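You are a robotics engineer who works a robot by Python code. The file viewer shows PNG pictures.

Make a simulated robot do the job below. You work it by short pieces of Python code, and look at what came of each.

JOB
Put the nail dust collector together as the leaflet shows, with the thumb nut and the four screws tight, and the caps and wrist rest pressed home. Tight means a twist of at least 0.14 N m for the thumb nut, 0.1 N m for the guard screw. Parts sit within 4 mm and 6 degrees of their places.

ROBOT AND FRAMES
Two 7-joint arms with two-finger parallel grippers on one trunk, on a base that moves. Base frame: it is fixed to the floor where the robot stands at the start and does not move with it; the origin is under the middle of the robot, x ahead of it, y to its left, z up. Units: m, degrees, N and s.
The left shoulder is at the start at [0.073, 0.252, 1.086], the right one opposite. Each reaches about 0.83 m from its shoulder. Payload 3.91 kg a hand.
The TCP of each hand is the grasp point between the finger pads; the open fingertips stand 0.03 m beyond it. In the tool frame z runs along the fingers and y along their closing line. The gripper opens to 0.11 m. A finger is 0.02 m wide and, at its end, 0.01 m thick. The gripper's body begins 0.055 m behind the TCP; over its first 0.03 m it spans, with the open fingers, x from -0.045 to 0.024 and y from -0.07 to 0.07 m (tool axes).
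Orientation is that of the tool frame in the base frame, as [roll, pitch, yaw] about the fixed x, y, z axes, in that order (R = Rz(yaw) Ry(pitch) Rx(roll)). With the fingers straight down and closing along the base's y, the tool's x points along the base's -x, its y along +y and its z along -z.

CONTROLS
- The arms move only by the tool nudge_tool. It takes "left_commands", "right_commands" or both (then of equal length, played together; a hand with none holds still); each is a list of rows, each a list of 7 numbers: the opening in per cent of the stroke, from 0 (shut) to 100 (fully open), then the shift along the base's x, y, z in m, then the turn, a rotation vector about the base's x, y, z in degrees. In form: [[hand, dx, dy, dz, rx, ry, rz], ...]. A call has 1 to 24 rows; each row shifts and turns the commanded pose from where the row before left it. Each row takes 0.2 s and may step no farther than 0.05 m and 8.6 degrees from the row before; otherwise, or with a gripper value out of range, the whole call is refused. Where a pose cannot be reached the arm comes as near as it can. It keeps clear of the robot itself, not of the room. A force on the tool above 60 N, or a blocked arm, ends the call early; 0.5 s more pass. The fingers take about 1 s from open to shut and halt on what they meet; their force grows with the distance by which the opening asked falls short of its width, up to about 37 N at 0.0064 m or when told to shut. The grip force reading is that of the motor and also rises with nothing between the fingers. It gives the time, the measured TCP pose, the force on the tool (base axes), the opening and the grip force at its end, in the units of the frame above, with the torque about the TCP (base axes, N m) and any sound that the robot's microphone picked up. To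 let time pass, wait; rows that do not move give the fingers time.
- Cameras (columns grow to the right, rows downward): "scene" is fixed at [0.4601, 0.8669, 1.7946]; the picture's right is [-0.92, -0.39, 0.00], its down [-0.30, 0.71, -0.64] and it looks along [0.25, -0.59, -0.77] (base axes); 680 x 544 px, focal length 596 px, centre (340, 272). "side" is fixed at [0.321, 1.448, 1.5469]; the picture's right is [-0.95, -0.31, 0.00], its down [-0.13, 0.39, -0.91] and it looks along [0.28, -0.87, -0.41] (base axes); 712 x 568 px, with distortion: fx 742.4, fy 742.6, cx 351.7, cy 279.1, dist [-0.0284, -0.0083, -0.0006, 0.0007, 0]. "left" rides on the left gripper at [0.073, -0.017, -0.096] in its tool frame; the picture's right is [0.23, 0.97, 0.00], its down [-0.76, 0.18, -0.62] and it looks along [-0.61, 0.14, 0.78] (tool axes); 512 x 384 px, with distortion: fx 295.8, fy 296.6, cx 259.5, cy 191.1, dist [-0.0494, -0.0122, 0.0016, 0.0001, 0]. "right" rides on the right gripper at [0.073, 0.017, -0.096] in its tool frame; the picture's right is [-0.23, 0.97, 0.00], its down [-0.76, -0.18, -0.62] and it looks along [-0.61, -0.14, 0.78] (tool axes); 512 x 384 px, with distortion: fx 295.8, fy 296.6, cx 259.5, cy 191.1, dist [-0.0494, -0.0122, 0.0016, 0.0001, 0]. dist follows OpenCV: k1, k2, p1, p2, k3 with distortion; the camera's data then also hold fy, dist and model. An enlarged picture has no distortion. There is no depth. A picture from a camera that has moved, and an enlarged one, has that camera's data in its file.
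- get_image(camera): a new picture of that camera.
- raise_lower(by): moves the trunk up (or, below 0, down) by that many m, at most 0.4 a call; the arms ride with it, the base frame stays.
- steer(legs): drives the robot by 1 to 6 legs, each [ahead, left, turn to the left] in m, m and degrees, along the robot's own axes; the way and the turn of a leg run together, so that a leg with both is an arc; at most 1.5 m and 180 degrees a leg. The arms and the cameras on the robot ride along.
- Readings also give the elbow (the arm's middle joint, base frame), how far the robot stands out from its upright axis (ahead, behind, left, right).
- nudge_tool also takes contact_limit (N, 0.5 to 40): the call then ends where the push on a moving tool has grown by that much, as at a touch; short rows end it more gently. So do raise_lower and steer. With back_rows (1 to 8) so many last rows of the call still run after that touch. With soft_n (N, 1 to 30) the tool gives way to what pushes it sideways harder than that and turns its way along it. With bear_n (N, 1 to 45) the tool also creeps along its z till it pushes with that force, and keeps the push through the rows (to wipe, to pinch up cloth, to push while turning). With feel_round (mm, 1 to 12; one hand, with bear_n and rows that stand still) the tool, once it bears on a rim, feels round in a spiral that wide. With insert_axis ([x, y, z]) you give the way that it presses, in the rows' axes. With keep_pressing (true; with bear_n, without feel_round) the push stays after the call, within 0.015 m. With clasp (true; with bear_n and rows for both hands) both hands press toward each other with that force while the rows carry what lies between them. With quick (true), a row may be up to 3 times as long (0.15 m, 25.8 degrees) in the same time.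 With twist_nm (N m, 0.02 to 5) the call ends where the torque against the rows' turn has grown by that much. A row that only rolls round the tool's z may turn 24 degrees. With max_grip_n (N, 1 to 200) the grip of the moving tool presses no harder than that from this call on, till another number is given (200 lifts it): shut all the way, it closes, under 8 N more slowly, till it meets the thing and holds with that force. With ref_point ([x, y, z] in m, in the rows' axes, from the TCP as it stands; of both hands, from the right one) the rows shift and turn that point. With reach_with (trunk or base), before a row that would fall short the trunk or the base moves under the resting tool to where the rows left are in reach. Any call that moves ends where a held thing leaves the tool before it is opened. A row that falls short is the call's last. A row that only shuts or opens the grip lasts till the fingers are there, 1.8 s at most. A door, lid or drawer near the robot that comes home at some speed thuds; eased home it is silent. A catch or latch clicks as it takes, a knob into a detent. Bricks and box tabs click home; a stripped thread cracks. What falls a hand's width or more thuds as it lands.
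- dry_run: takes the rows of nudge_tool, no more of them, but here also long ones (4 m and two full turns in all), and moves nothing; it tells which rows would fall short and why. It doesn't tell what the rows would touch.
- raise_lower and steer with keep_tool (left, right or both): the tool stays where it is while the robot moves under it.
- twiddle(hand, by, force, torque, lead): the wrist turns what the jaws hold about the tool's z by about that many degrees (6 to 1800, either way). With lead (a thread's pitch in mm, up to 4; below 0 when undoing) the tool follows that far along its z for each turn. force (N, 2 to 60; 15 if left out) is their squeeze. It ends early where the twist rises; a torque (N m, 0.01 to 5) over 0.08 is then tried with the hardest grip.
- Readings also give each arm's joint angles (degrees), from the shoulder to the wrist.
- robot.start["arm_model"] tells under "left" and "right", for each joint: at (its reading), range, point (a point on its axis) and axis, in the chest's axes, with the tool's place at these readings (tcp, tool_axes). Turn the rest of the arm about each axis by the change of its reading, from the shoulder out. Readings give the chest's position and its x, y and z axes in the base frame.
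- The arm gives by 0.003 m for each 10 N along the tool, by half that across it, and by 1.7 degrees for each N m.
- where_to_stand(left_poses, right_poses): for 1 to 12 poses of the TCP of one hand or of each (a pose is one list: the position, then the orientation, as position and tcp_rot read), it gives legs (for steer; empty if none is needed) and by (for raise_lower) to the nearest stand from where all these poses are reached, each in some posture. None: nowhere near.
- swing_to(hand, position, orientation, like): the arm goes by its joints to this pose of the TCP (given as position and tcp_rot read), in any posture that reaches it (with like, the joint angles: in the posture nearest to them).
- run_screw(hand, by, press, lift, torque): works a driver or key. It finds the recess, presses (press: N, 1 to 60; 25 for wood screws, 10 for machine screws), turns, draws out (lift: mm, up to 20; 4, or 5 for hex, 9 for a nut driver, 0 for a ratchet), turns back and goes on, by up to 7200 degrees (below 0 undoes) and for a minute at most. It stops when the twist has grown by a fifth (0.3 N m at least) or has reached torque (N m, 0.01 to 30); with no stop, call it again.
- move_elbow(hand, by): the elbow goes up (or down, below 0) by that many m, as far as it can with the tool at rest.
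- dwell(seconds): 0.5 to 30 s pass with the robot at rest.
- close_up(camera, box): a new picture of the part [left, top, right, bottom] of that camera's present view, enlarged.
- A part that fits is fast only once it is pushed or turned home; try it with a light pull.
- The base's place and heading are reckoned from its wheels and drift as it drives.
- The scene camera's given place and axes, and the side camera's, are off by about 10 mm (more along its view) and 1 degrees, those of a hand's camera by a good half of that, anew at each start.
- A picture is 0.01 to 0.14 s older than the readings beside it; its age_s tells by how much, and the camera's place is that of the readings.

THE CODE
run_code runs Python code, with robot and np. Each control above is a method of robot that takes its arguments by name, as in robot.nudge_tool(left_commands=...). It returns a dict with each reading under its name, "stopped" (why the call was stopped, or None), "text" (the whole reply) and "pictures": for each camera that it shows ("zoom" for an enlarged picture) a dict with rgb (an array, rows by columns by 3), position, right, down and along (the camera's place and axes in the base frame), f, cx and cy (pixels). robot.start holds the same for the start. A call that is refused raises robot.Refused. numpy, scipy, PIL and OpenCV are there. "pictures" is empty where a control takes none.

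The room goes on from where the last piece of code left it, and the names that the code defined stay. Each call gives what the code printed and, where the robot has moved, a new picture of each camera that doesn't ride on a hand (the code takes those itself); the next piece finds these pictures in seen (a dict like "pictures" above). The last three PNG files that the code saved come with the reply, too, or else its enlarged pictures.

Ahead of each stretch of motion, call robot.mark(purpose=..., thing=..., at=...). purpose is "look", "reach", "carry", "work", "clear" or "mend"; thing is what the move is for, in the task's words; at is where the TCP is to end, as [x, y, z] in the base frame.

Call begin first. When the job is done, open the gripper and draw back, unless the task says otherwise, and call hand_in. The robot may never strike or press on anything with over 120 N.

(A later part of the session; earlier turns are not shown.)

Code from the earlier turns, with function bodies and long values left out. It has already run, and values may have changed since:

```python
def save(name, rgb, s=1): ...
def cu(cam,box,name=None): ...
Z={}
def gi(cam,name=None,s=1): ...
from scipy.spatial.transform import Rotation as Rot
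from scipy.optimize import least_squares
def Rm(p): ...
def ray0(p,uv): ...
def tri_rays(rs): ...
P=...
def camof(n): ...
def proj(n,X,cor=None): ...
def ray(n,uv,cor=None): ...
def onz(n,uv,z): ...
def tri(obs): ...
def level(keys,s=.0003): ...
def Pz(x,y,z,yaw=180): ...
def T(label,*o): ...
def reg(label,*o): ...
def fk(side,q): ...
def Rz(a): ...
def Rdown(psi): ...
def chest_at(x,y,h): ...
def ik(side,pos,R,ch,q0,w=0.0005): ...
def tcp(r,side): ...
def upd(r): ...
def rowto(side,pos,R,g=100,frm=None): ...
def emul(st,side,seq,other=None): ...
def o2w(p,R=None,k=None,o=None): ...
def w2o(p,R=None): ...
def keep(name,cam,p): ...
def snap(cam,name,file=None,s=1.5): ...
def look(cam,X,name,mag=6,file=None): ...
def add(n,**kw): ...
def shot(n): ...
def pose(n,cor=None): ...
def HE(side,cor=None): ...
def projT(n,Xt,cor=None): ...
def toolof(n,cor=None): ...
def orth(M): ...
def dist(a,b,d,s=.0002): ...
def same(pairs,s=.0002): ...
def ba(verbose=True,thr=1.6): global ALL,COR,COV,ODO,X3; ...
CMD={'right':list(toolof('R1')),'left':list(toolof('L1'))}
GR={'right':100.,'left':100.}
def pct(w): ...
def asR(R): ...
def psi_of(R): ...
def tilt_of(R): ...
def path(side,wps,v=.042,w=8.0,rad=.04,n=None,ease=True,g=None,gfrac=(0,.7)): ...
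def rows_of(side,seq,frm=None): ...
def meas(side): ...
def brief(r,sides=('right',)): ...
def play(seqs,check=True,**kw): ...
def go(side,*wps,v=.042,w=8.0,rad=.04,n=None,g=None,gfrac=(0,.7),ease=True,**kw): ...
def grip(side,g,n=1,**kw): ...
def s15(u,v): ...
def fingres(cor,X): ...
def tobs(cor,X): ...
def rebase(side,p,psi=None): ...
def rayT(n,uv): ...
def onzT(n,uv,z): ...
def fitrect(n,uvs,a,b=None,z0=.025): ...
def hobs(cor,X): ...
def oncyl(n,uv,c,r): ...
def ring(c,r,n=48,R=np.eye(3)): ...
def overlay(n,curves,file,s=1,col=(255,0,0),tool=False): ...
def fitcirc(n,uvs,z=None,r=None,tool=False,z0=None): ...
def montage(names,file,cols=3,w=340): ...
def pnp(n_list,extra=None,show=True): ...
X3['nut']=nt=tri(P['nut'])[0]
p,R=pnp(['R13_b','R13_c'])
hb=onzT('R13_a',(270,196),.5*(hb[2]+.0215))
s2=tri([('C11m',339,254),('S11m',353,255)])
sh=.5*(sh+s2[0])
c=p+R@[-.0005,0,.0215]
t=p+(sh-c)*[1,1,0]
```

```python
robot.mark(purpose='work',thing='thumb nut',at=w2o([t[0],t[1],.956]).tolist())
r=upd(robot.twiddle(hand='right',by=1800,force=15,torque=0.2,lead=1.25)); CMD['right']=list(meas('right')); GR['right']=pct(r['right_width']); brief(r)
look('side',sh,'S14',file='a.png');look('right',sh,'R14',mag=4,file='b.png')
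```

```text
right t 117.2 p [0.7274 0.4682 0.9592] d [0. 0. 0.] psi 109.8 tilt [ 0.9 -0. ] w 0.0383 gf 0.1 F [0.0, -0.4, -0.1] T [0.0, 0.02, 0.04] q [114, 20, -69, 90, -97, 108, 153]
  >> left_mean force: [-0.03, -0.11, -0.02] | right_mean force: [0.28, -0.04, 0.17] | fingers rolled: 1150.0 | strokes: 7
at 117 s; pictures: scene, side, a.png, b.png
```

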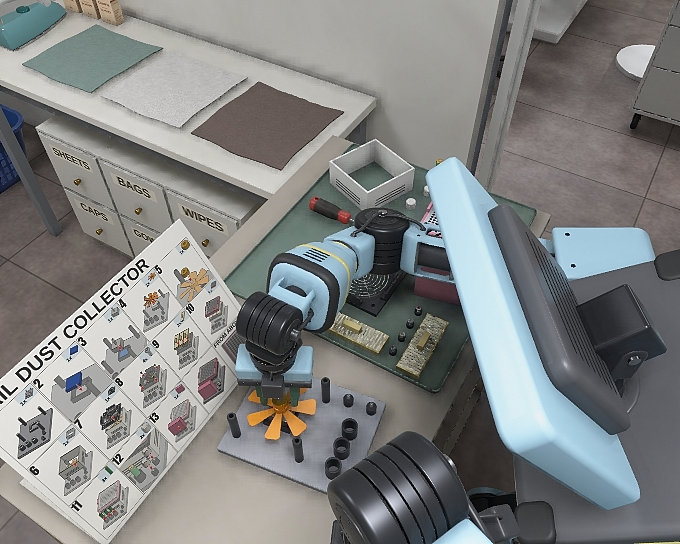

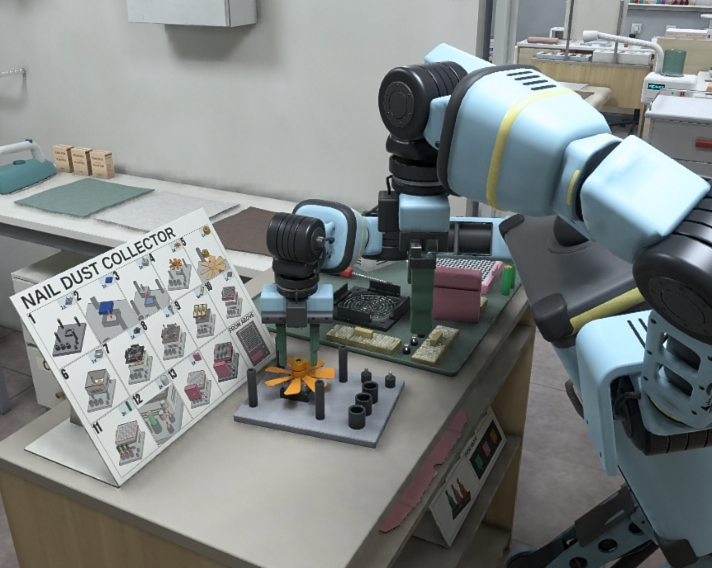

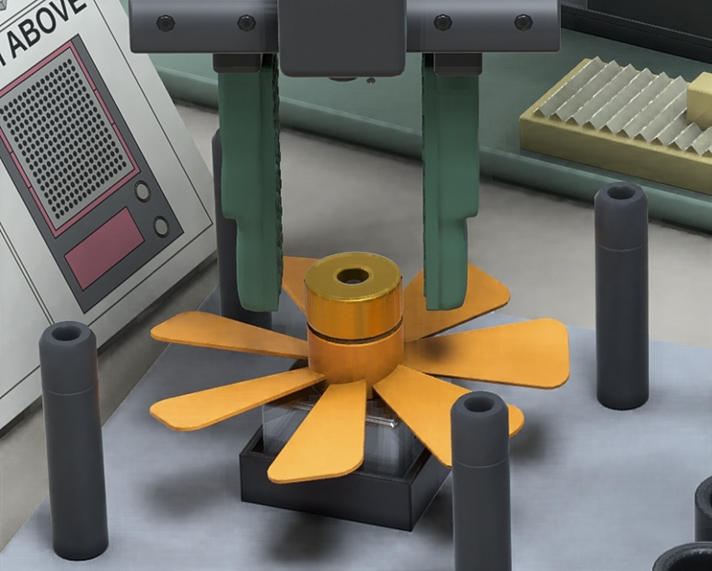

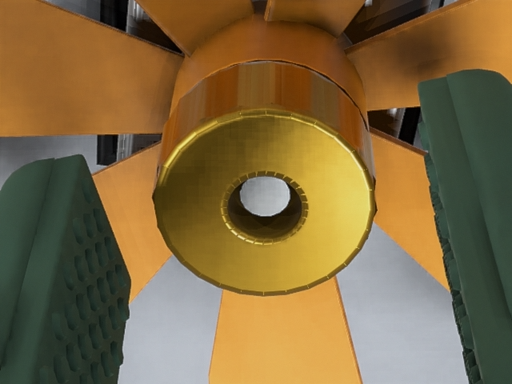

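```python
r=upd(robot.twiddle(hand='right',by=1200,force=15,torque=0.2,lead=1.25)); CMD['right']=list(meas('right')); GR['right']=pct(r['right_width']); brief(r)
look('side',sh,'S15',file='a.png');look('right',sh,'R15',mag=4,file='b.png')
```

```text
right t 149.2 p [0.7274 0.4684 0.9584] d [0. 0. 0.] psi -141.0 tilt [1.  0.3] w 0.0382 gf 0.1 F [0.7, -0.3, 0.2] T [0.01, 0.0, 0.0] q [116, 21, -71, 91, -96, 106, 44]
  >> left_mean force: [0.02, -0.01, 0.0] | right_mean force: [0.02, -0.09, 0.03] | fingers rolled: 305.0 | strokes: 4 | stopped: the twist at the wrist rose to the torque asked for
at 149 s; pictures: scene, side, a.png, b.png
```

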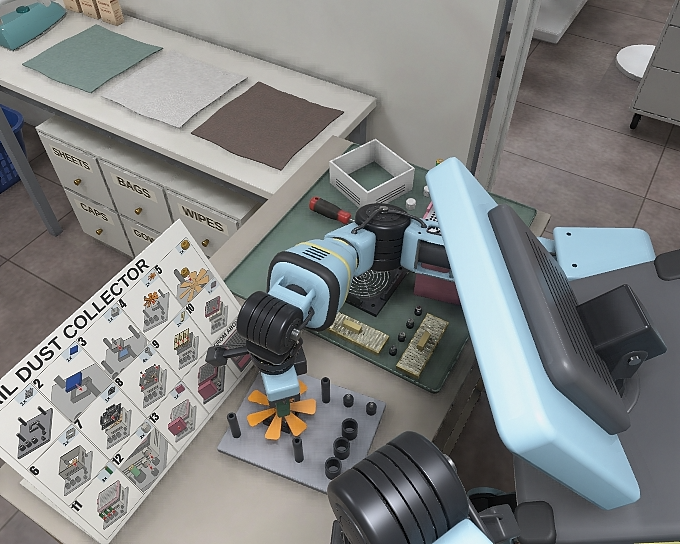

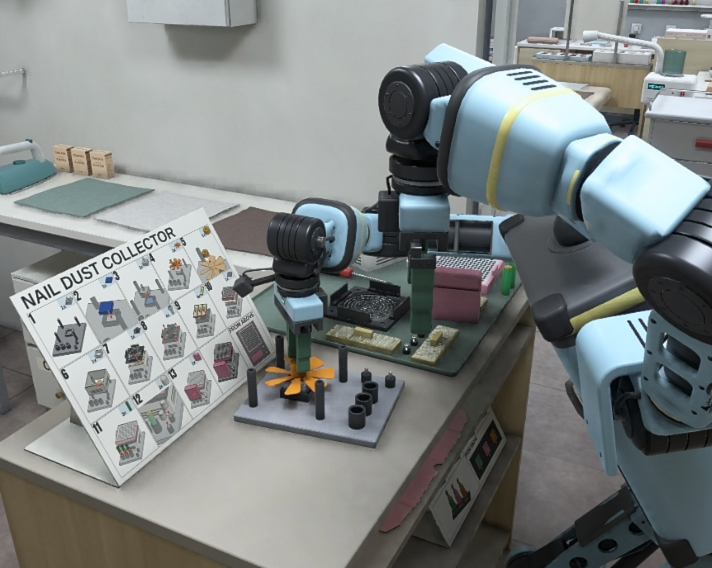

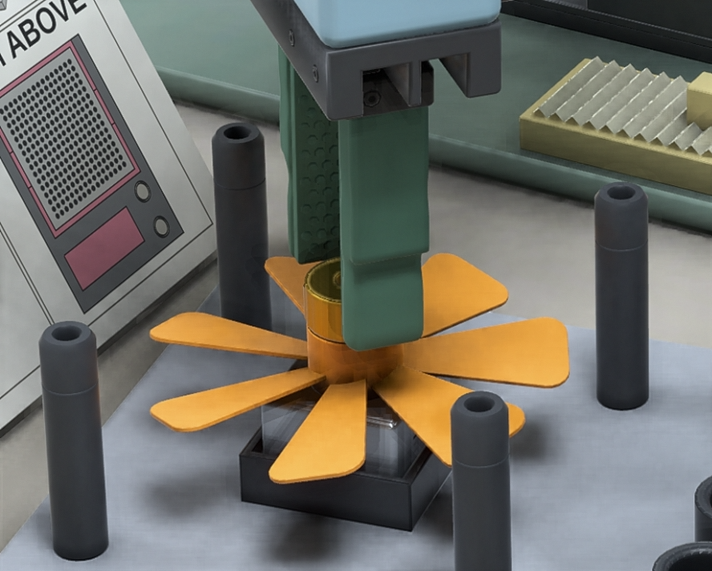

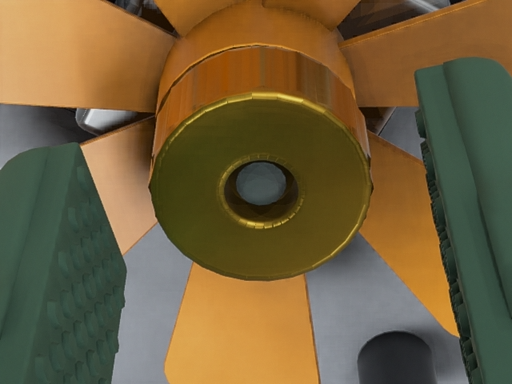

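```python
print('leaflet',tri([('sc0',268,348),('sd0',276,355)])[0],tri([('sc0',181,219),('sd0',203,209)])[0],onz('sd0',(119,486),.862))
ha,hb_,hc=X3['h_a'],X3['h_b'],X3['h_c']; print(ha,hb_,hc)
hcen=.5*(ha+hc); e=(ha-hb_)+Rz(90)@(hc-hb_); hy=np.degrees(np.arctan2(e[1],e[0])); print(hcen,hy,np.linalg.norm(ha-hb_),np.linalg.norm(hc-hb_))
hg=hcen-Rz(hy)@[.0685,0,0]
robot.mark(purpose='clear',thing='thumb nut',at=w2o([t[0],t[1],1.02]).tolist())
p=CMD['right'][0]
robot.mark(purpose='reach',thing='housing',at=w2o(hg+[0,0,.011]).tolist())
go('right',([p[0],p[1],1.025],),([hg[0],hg[1],1.035],hy-90),([hg[0],hg[1],.98],),rad=.04,g=pct(.025),gfrac=(.25,.8))
snap('right','R16','a.png');look('side',hg,'S16',mag=5,file='b.png');look('side',sh-[0,0,.01],'S16m',file='c.png')
```

```text
leaflet [0.8219 0.3445 0.8612] [0.9684 0.3127 1.1206] [0.8894 0.753  0.862 ]
[ 0.889  -0.1334  0.9307] [ 0.7686 -0.0624  0.9306] [ 0.6979 -0.1818  0.9308]
[ 0.7934 -0.1576  0.9307] -30.591726080559898 0.13970110489456644 0.13876646762230535
right t 153.1 p [ 0.7351 -0.1237  0.9795] d [ 0.7 -1.  -0.5] psi -120.3 tilt [0.1 0.1] w 0.0251 gf 0.0 F [-0.8, 0.9, 0.3] T [0.0, -0.02, 0.02] q [126, 91, -80, 84, -92, 106, -52]
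  >> right joints allow a turn about the tool's z of: [220.0, -120.0]
at 153 s; pictures: scene, side, a.png, b.png, c.png
```

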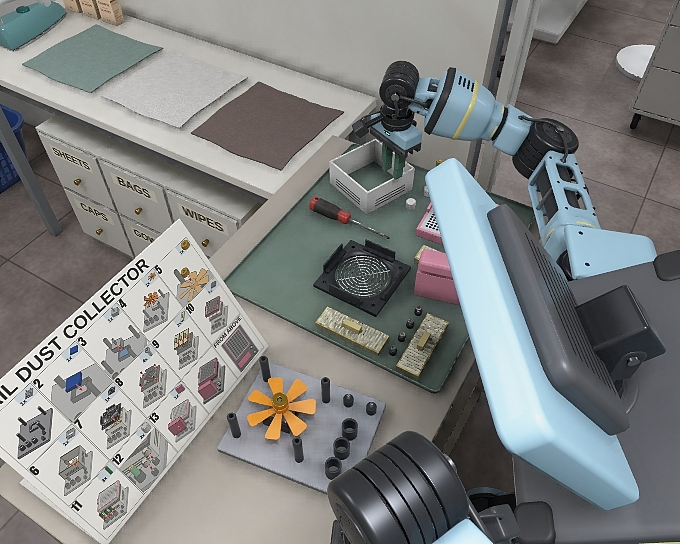

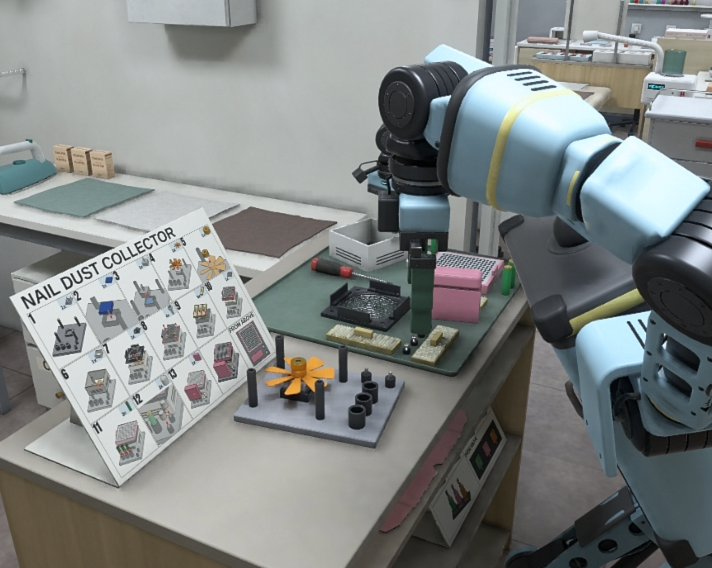

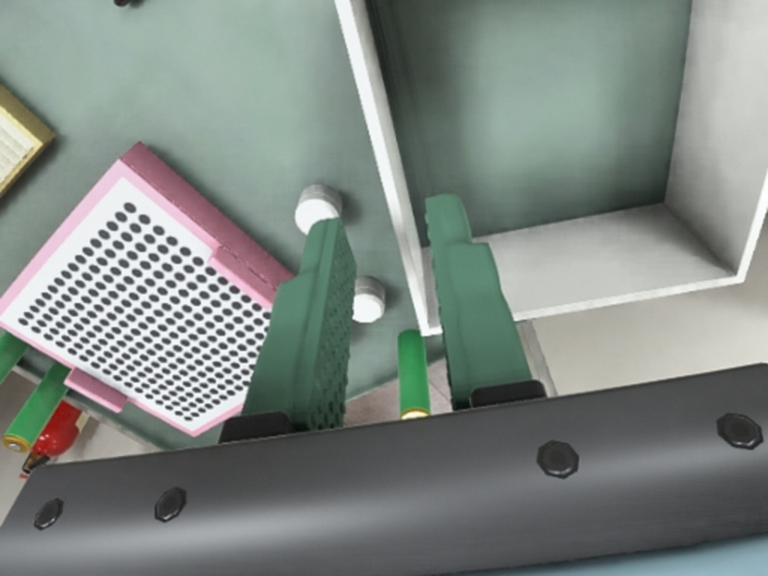

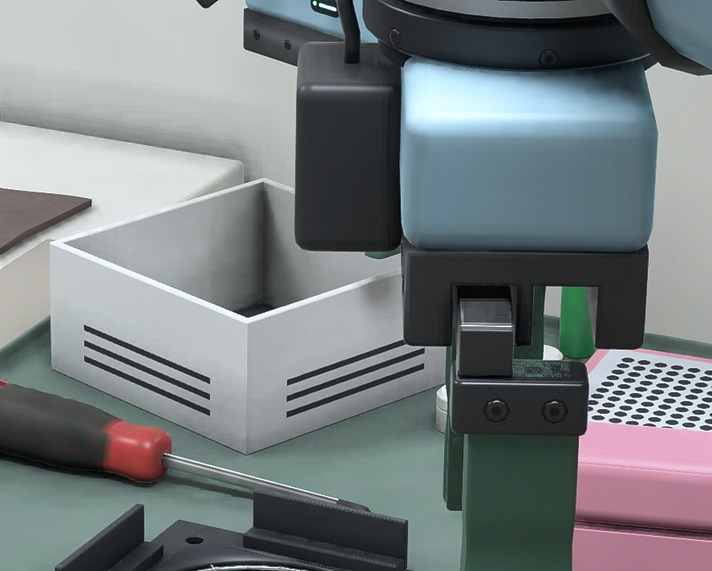

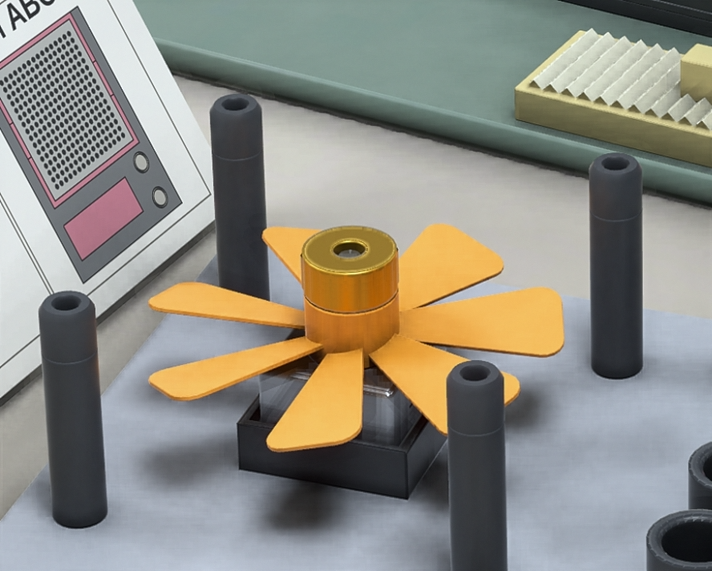

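```python
add('R16',h_c=s15(421,337),h_d=s15(744,281),gr1=s15(121,157)); add('sc_4',h_d=(269,42)); add('S16',h_d=(264,178),h_a=(50,243),h_b=(248,322))
X3['h_d']=tri(P['h_d'])[0]
p,R=pnp(['R16']); print([R.T@(X3['h_'+k]-p) for k in 'abcd'],[R.T@(onz('R16',s15(*uv),.9307)-p) for uv in[(335,0),(352,0),(421,337),(744,281)]])
rebase('right',p)
go('right',([hg[0],hg[1],.9307-.019+.03],),v=.02,g=pct(.016))
grip('right',0,max_grip_n=200)
robot.mark(purpose='carry',thing='housing',at=w2o([.7288,.40,.951]).tolist())
go('right',([hg[0],hg[1],1.0],),v=.025)
snap('right','R17','a.png');look('side',hcen+[0,0,.03],'S17',mag=4.5,file='b.png');look('scene',hcen+[0,0,.03],'C17',mag=4.5,file='c.png')
```

```text
res [-1.   0.6 -0.6 -0.6  0.5  0.4  0.3  0.6 -0.3 -0.8  1.   1. ] 
tool [ 0.7344 -0.1232  0.9812] psi -120.41 [-0.14  0.09] vs cmd [-0.  -0.4  1.2]
[array([0.0694, 0.1386, 0.0502]), array([ 0.0697, -0.0011,  0.0506]), array([-0.0691, -0.0017,  0.0505]), array([-0.0712,  0.1404,  0.0518])] [array([ 0.0642, -0.0002,  0.0506]), array([0.0631, 0.0043, 0.0505]), array([-0.0697, -0.0014,  0.0505]), array([-0.0691,  0.1386,  0.0501])]
right t 153.9 p [ 0.7352 -0.1233  0.9423] d [ 0.8 -0.6  0.6] psi -120.3 tilt [0.1 0.1] w 0.0172 gf 0.0 F [-0.9, 0.4, -0.3] T [0.02, 0.0, -0.02] q [122, 93, -83, 86, -91, 98, -52]
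  >> right joints allow a turn about the tool's z of: [220.0, -120.0]
right t 154.5 p [ 0.7351 -0.1232  0.9426] d [ 0.7 -0.5  0.9] psi -120.3 tilt [0.1 0.1] w 0.0032 gf 37.1 F [-0.5, -0.1, 0.6] T [0.0, -0.03, -0.04] q [122, 93, -83, 86, -91, 98, -52]
  >> left_mean force: [-0.16, 0.06, -0.47] | right_mean force: [0.0, 0.37, 0.43] | right joints allow a turn about the tool's z of: [220.0, -120.0]
right t 155.8 p [ 0.7342 -0.123   1.0002] d [-0.2 -0.3  0.2] psi -120.3 tilt [-0.   0.1] w 0.0032 gf 36.7 F [0.0, -0.4, -1.9] T [0.05, 0.1, -0.02] q [126, 90, -76, 83, -92, 109, -52]
  >> right joints allow a turn about the tool's z of: [220.0, -120.0]
at 156 s; pictures: scene, side, a.png, b.png, c.png
```

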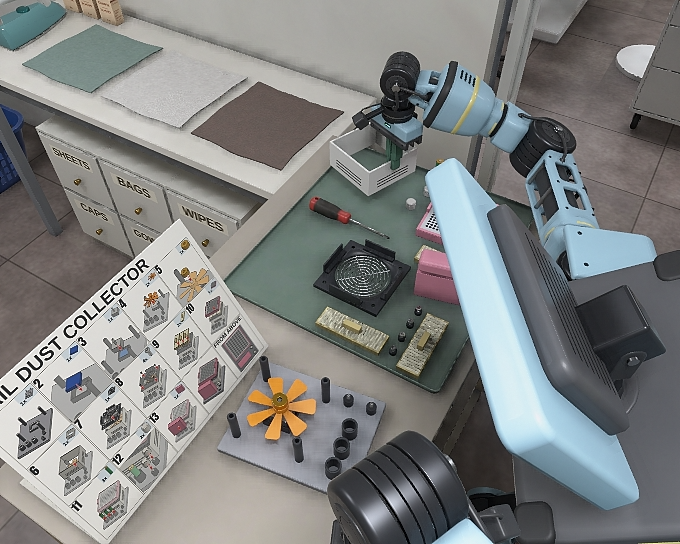

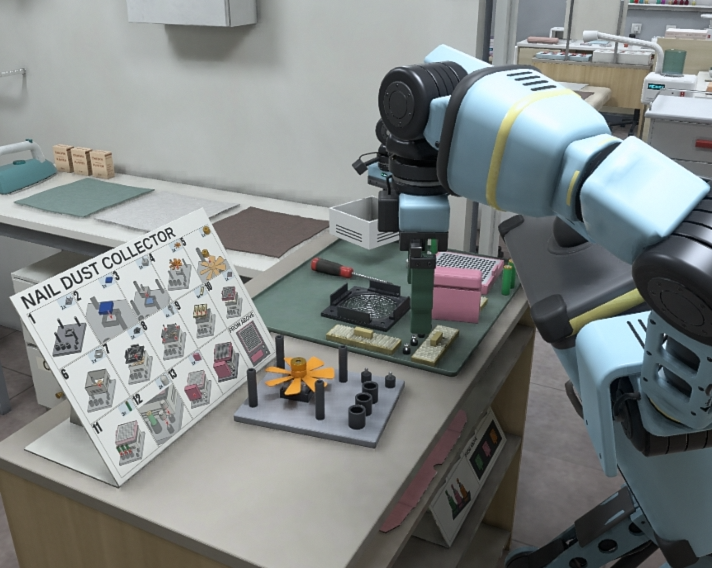

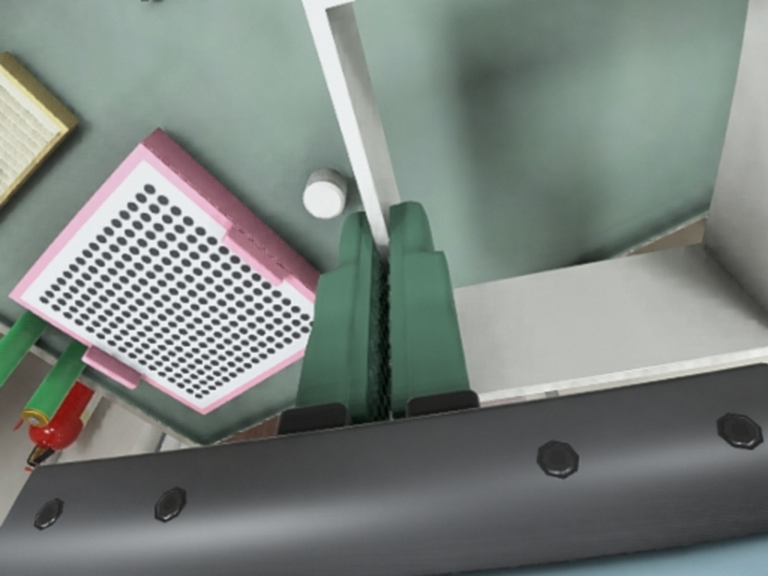

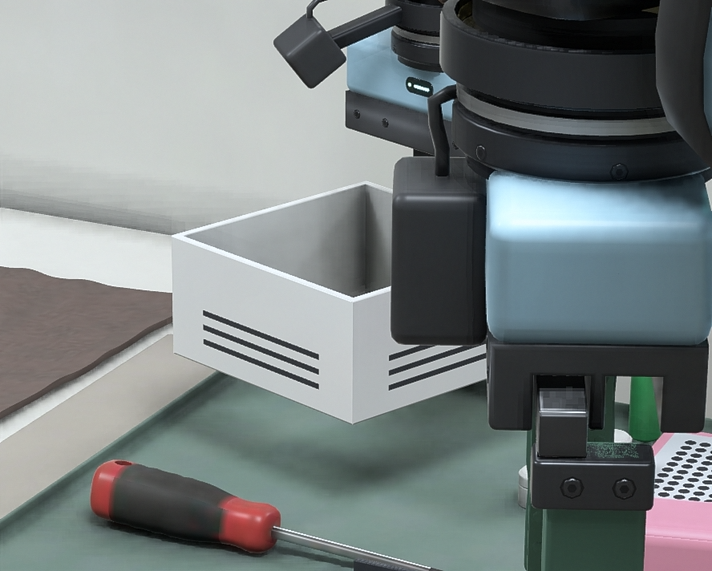

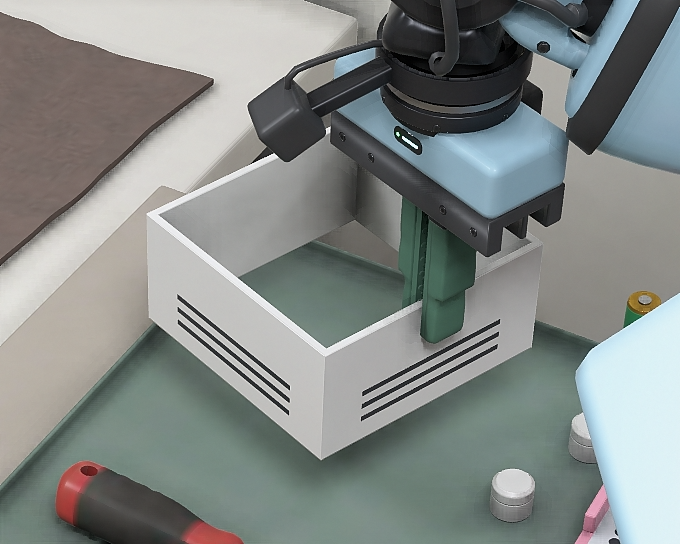

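```python
pc=np.mean([X3['post'+k] for k in 'ABCD'],0); e=X3['postA']-X3['postB']+X3['postC']-X3['postD']+Rz(-90)@(X3['postD']-X3['postB']+X3['postC']-X3['postA']); by=np.degrees(np.arctan2(e[1],e[0])); print(pc,by)
tgt=pc+Rz(by)@[0,-.068,0]
go('right',([hg[0],hg[1],1.05],),([.715,.30,1.05],-12),([tgt[0],tgt[1],1.05],by),([tgt[0],tgt[1],1.0245],),rad=.04,v=.036,w=7)
snap('right','R18','a.png');look('side',pc+[0,0,.02],'S18',mag=4.5,file='b.png');look('scene',pc+[0,0,.02],'C18',mag=4,file='c.png')
```

```text
[0.7289 0.4677 0.9403] 0.16220350970847208
right t 161.7 p [0.7287 0.3988 1.0246] d [-0.4 -0.9  0.1] psi 0.2 tilt [0.1 0. ] w 0.0032 gf 37.3 F [-0.7, 0.8, -2.4] T [-0.06, 0.0, -0.03] q [142, 33, -96, 96, -72, 94, -102]
  >> right joints allow a turn about the tool's z of: [290.0, -70.0]
at 162 s; pictures: scene, side, a.png, b.png, c.png
```

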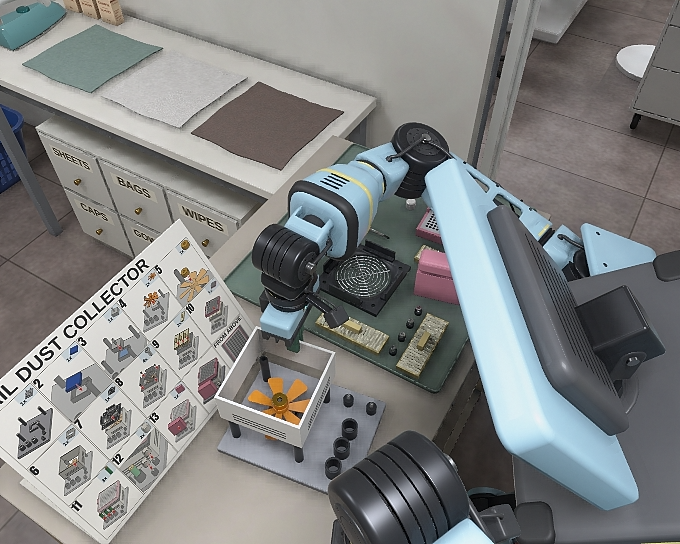

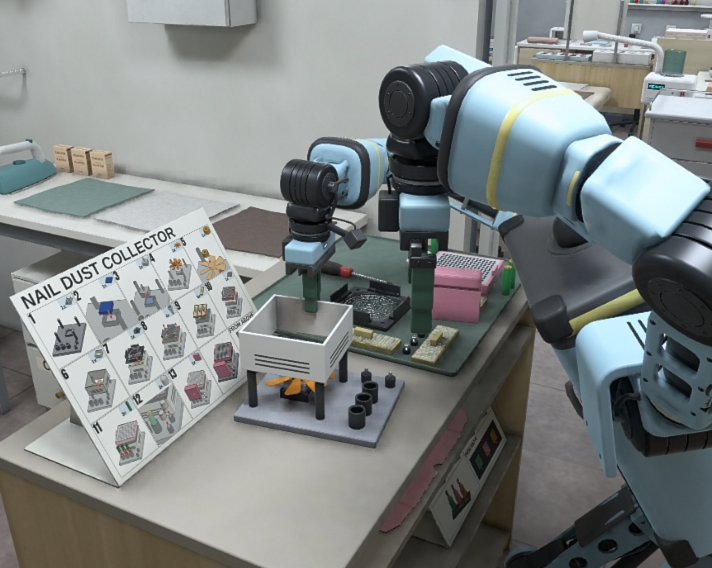

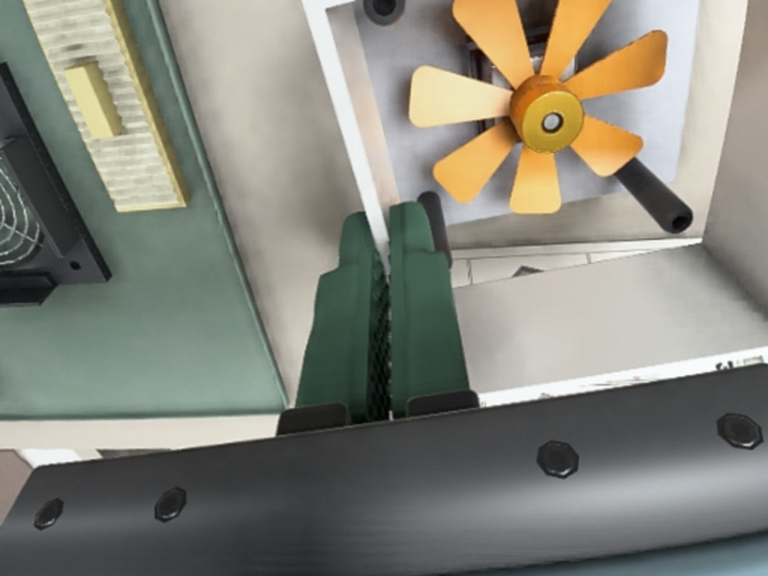

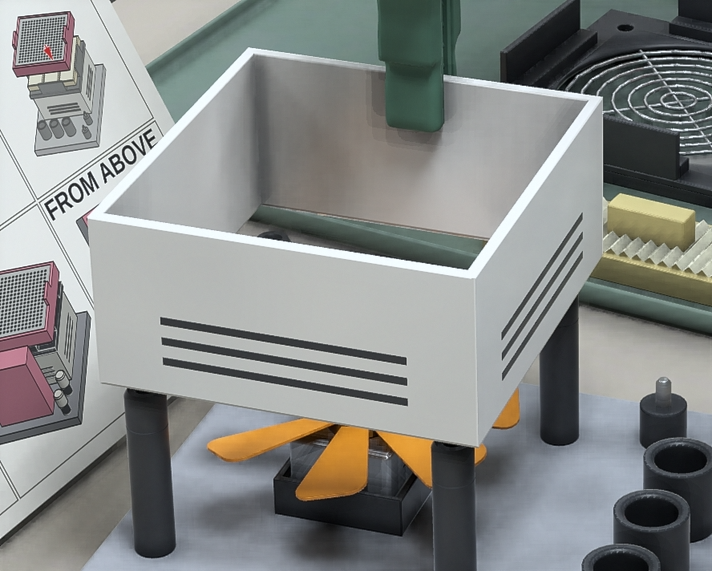

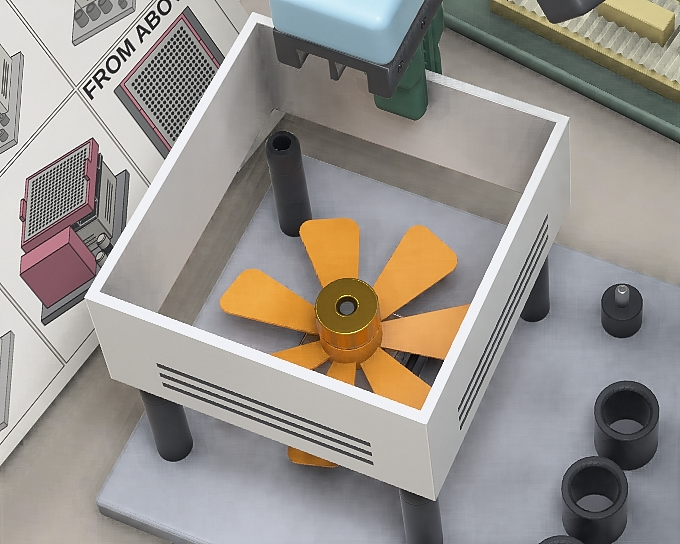

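```python
def fitrigid(obs,c0,yaw0=0,free=None,level_s=None,prior=None):
    # obs: (picture, model point or function of the free sizes, uv)
    free=np.array(free if free is not None else [],float)
    def unp(x): return x[:3],Rot.from_rotvec(x[3:6]).as_matrix()@Rz(yaw0),x[6:]
    def f(x):
        c,R,s=unp(x); r=[(proj(n,c+R@np.array(m(s) if callable(m) else m))-uv)/np.hypot(.8,.0002*Z[n]['f']/np.linalg.norm(c0-Z[n]['position'])) for n,m,uv in obs]
        if level_s: r.append(x[3:5]/np.radians(level_s))
        if prior is not None: r.append((s-free)/prior)
        return np.concatenate(r)
    o=least_squares(f,np.r_[c0,0,0,0,free],x_scale=.001,loss='soft_l1',f_scale=2); c,R,s=unp(o.x)
    print('c',c,'rot',np.degrees(o.x[3:6]).round(2),'yaw %.2f'%np.degrees(np.arctan2(R[1,0],R[0,0])),'sizes',s,'\nres',o.fun.round(1)); return c,R,s
def bx(sx,sy,top=1): return lambda s:[sx*s[0]/2,sy*s[0]/2,top*s[1]]
obs=[('S18',bx(1,-1),(249,47)),('C18',bx(1,-1),(252,12)),('S18',bx(-1,-1),(601,97)),('C18',bx(-1,-1),(569,118)),('S18',bx(1,1),(87,218)),('C18',bx(1,1),(85,297)),('S18',bx(-1,1),(475,279)),('C18',bx(-1,1),(427,424)),
('S18',bx(1,1,0),(99,382)),('C18',bx(1,1,0),(111,378)),('S18',bx(-1,1,0),(477,447)),('C18',bx(-1,1,0),(436,501))]
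c,Rh,sz=fitrigid(obs,pc+[0,0,.008],0,[.14,.065])
print(c-pc, proj('C18',X3['postA']))
add('R18',postC=s15(679,223),postB=s15(384,6)); p,R=pnp(['R18'])
```

```text
c [0.7282 0.4664 0.9473] rot [-0.31 -0.29  0.46] yaw 0.46 sizes [0.1401 0.0653] 
res [-0.7  0.4 -0.1  0.1  1.5  0.5 -0.3 -0.6  0.6 -0.7 -0.6  0.8  0.3 -0.2 -1.4  0.4  0.3 -0.1  0.3 -0.4  1.1  0.6 -1.2 -0.8]
[-0.0006 -0.0013  0.0071] [281.8862 142.4626]
res [-0.5 -1.2 -0.   0.7 -0.1  0.5 -0.3 -1.4 -0.5  0.2] 
tool [0.728  0.3991 1.0244] psi 0.36 [ 0.14 -0.07] vs cmd [-1.  -0.6 -0.1]
at 162 s; pictures: none, as the robot has not moved
```

```python
def place_pose(side,c,Rcur,cdes,Rdes):
    p,R=CMD[side]; D=Rdes@Rcur.T; return cdes+D@(p-c),D@R
rebase('right',p)
p1,R1_=place_pose('right',c,Rh,pc+[0,0,.004],Rz(by))
r=go('right',(p1,R1_),(p1-[0,0,.012],),(p1-[0,0,.072],),v=.005,rad=.001,contact_limit=5)
look('side',pc-[0,0,.03],'S19',mag=4.5,file='b.png');look('scene',pc-[0,0,.02],'C19',mag=4,file='c.png')
```

```text
right t 165.8 p [0.7292 0.4    0.9521] d [0. 0. 0.] psi 0.4 tilt [-0.   0.3] w 0.0032 gf 37.5 F [-0.4, 0.0, 1.2] T [-0.1, -0.09, -0.01] q [135, 34, -99, 100, -79, 87, -101]
  >> right joints allow a turn about the tool's z of: [290.0, -70.0] | stopped in row 17 (right hand): the force on the tool changed by as much as was asked; the commanded pose now lies on the row's line, as far along as the tool got
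at 166 s; pictures: scene, side, b.png, c.png
```

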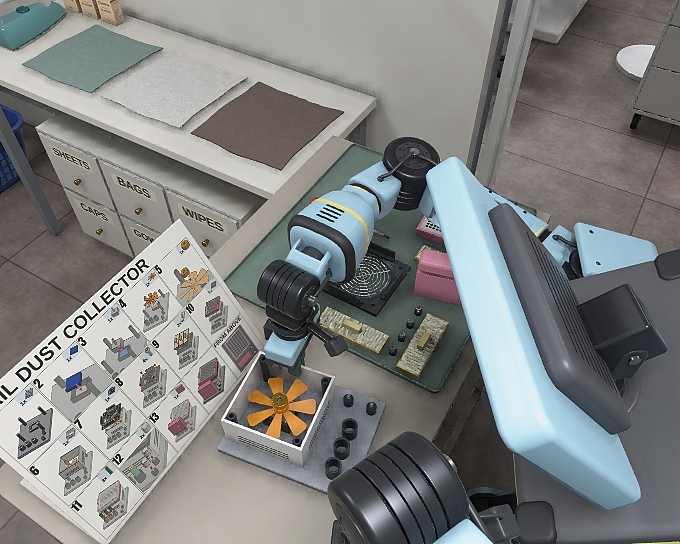

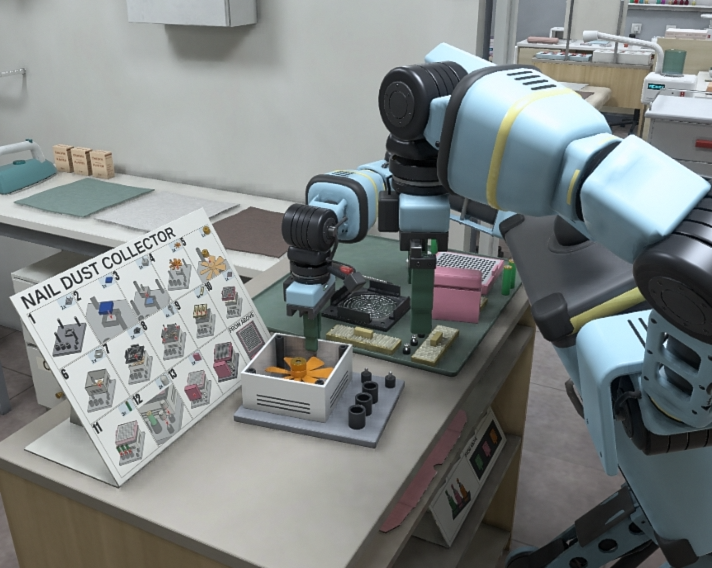

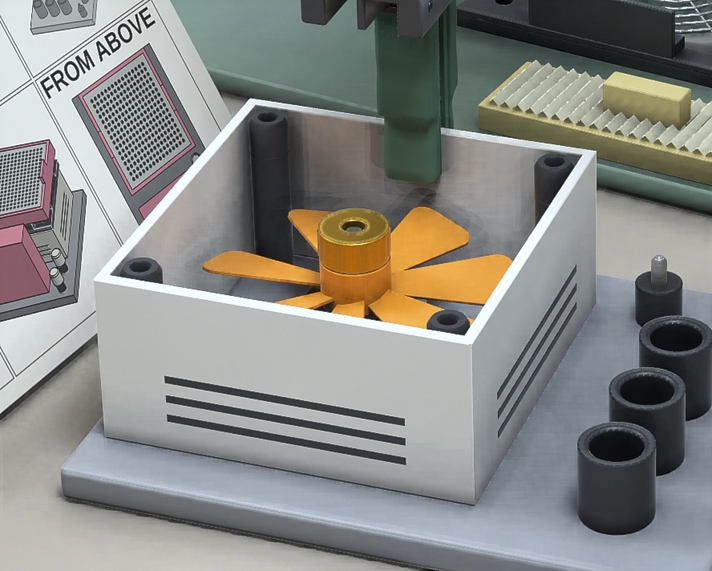

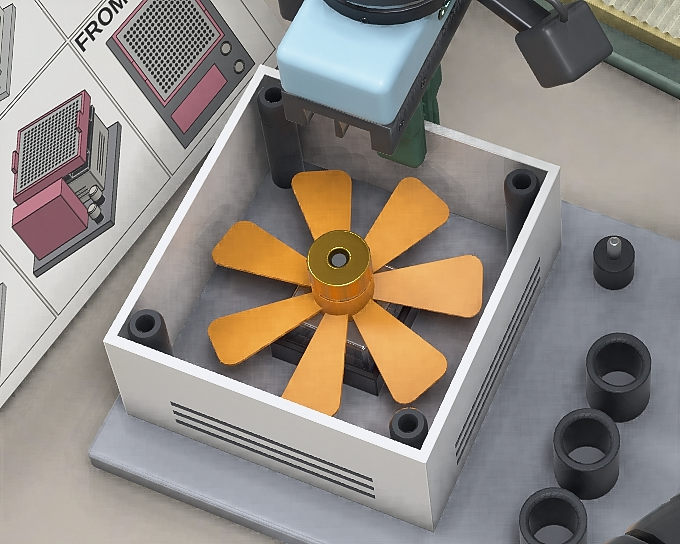

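```python
p=CMD['right'][0].copy()
robot.mark(purpose='clear',thing='housing',at=w2o([p[0],p[1],1.01]).tolist())
grip('right',pct(.013))
gcn=np.mean([X3['gh%d'%i] for i in(1,2,3,4)],0); e=X3['gh2']-X3['gh1']+X3['gh3']-X3['gh4']+Rz(-90)@(X3['gh1']-X3['gh4']+X3['gh2']-X3['gh3']); gy=np.degrees(np.arctan2(e[1],e[0])); print(gcn,gy)
for o in [(('g1',357,91),('g2',359,151)),(('g1',512,157),('g2',527,181)),(('g1',166,325),('g2',178,295)),(('g1',343,139),('g2',345,198)),(('g1',495,205),('g2',513,232)),(('g1',411,496),('g2',450,437)),(('g1',411,484),('g2',450,417))]: print(Rz(-gy)@(tri(o)[0]-gcn))
gg=gcn+Rz(gy)@[0,-.072,0]
robot.mark(purpose='reach',thing='guard',at=w2o([gg[0],gg[1],.914]).tolist())
go('right',([p[0],p[1],1.015],),([gg[0],gg[1],1.0],gy),([gg[0],gg[1],.945],),rad=.04,g=pct(.018),gfrac=(.25,.8))
snap('right','R20','a.png');look('scene',gg,'C20',mag=5,file='b.png');look('side',gg,'S20',mag=5,file='c.png')
```

```text
right t 166.4 p [0.7292 0.4    0.9521] d [0. 0. 0.] psi -0.1 tilt [-0.1  0.3] w 0.013 gf 0.1 F [-0.4, 0.3, 0.4] T [0.0, 0.01, 0.02] q [135, 34, -99, 100, -79, 87, -100]
  >> left_mean force: [-0.3, -0.01, -0.17] | right_mean force: [0.11, -0.27, -0.22] | right joints allow a turn about the tool's z of: [290.0, -70.0]
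[0.7121 0.1169 0.8733] -9.97162080860824
[ 0.037  -0.0756  0.0198]
[-0.0361 -0.0735  0.0232]
[0.0363 0.0721 0.0216]
[ 0.0348 -0.0601  0.0063]
[-0.0367 -0.0602  0.0073]
[-0.0743  0.0738 -0.0083]
[-0.0743  0.0744 -0.0001]
right t 169.4 p [0.7008 0.0451 0.9442] d [ 1.2 -0.9 -0.8] psi -10.0 tilt [-0.3 -0.1] w 0.0174 gf 0.0 F [0.3, 0.8, 0.6] T [-0.01, 0.01, -0.01] q [135, 89, -96, 114, -86, 98, -130]
  >> right joints allow a turn about the tool's z of: [300.0, -40.0]
at 169 s; pictures: scene, side, a.png, b.png, c.png
```

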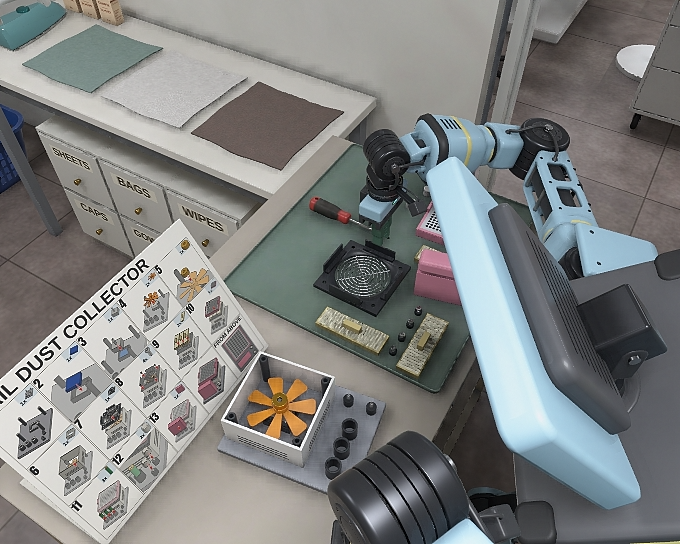

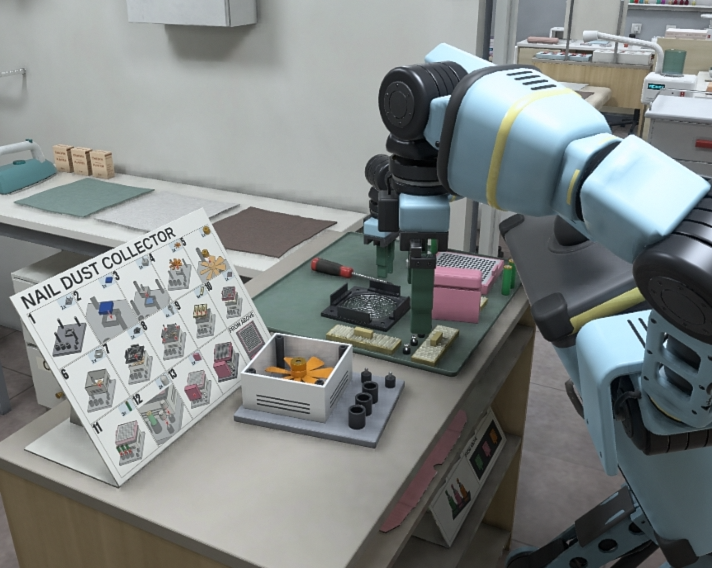

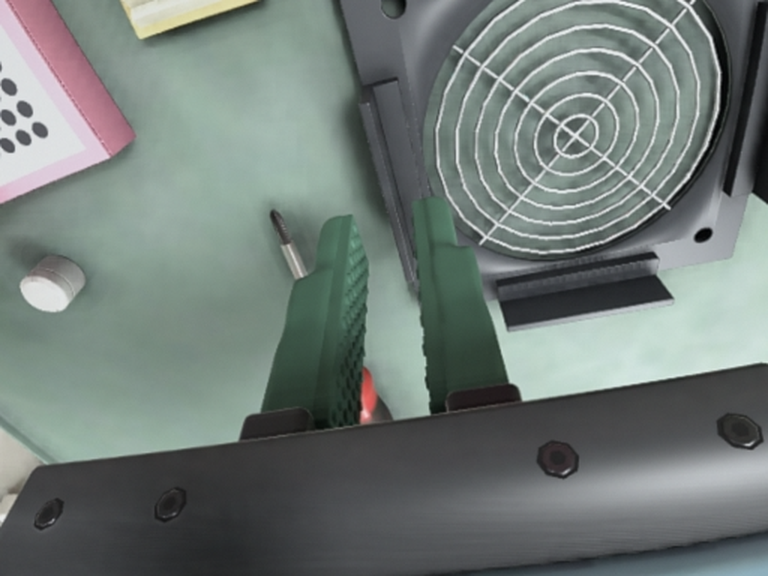

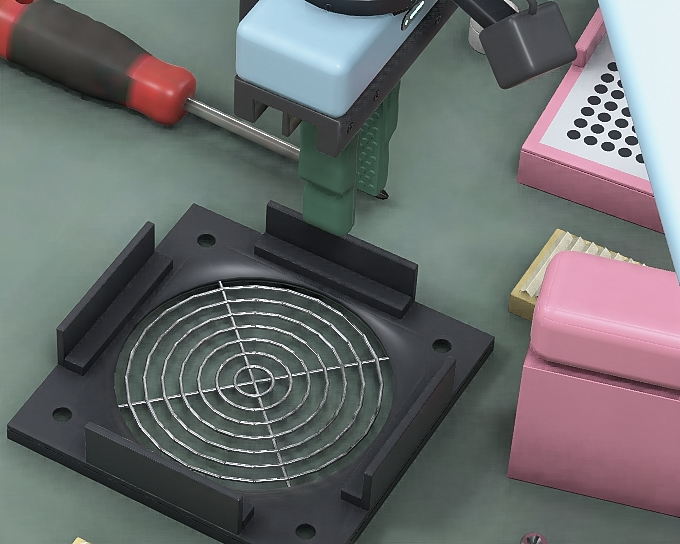

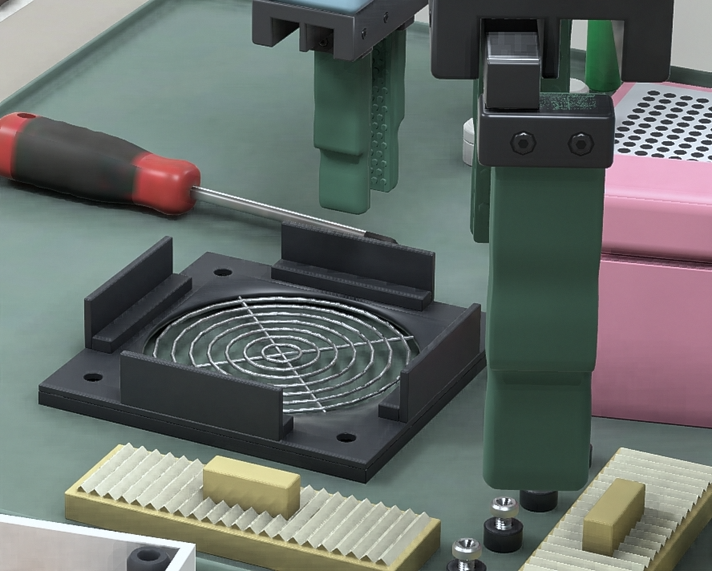

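```python
add('R20',gh4=s15(393,6),gh2=s15(703,235),gr1=s15(110,157)); p,R=pnp(['R20'])
W=[onz('R20',s15(*uv),.8955) for uv in[(363.5,102),(413,292)]]; print([R.T@(w-p) for w in W],[Rz(-gy)@(w-gcn) for w in W])
rebase('right',p); wc=np.mean(W,0); d=Rz(-gy)@(wc-gg); print(d); assert abs(d[1])<.003
gg2=gg+Rz(gy)@[0,d[1]*.6,0]
go('right',([gg2[0],gg2[1],.93],),([gg2[0],gg2[1],.8955-.012+.03],),v=.016,g=pct(.014))
grip('right',0)
robot.mark(purpose='carry',thing='guard',at=w2o([.729,.396,.985]).tolist())
tgt=pc+Rz(by)@[0,-.072,0]
go('right',([gg2[0],gg2[1],1.02],),([tgt[0],tgt[1],1.025],by),([tgt[0],tgt[1],.9403+.008+.0485],),rad=.04,v=.034)
snap('right','R21','a.png');look('side',pc+[0,0,.01],'S21',mag=4.5,file='b.png');look('scene',pc+[0,0,.01],'C21',mag=4,file='c.png')
```

```text
res [-0.2  0.6 -0.5 -0.7  0.9 -0.4  0.5  0.2 -0.3 -0.5  0.3 -0.8] 
tool [0.6994 0.0459 0.9447] psi -10.10 [-0.19 -0.08] vs cmd [-0.3 -0.  -0.3]
[array([0.0359, 0.0004, 0.0494]), array([-0.0418,  0.0004,  0.0491])] [array([-0.0363, -0.0718,  0.0222]), array([ 0.0414, -0.0719,  0.0222])]
[0.0025 0.0002 0.0222]
right t 170.5 p [0.6994 0.0459 0.9118] d [-0.3 -0.2 -1.7] psi -10.3 tilt [-0.  -0.1] w 0.0143 gf 0.1 F [-0.3, -0.2, 0.6] T [0.01, -0.01, 0.01] q [132, 90, -97, 115, -89, 93, -129]
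  >> right joints allow a turn about the tool's z of: [300.0, -40.0]
right t 171.0 p [0.6994 0.0459 0.9119] d [-0.3 -0.2 -1.6] psi -10.3 tilt [0. 0.] w 0.0029 gf 37.4 F [0.2, -0.7, 0.9] T [0.02, 0.01, 0.0] q [132, 90, -97, 115, -89, 93, -129]
  >> left_mean force: [0.22, 0.11, -0.1] | right_mean force: [0.11, -0.29, -0.18] | right joints allow a turn about the tool's z of: [300.0, -40.0]
right t 174.6 p [0.7288 0.3951 0.9962] d [-0.3 -0.6 -0.6] psi -0.2 tilt [-0.2  0.1] w 0.0029 gf 37.5 F [0.3, 0.9, -0.6] T [-0.11, 0.01, 0.03] q [138, 34, -95, 98, -75, 92, -101]
  >> right joints allow a turn about the tool's z of: [290.0, -70.0]
at 175 s; pictures: scene, side, a.png, b.png, c.png
```

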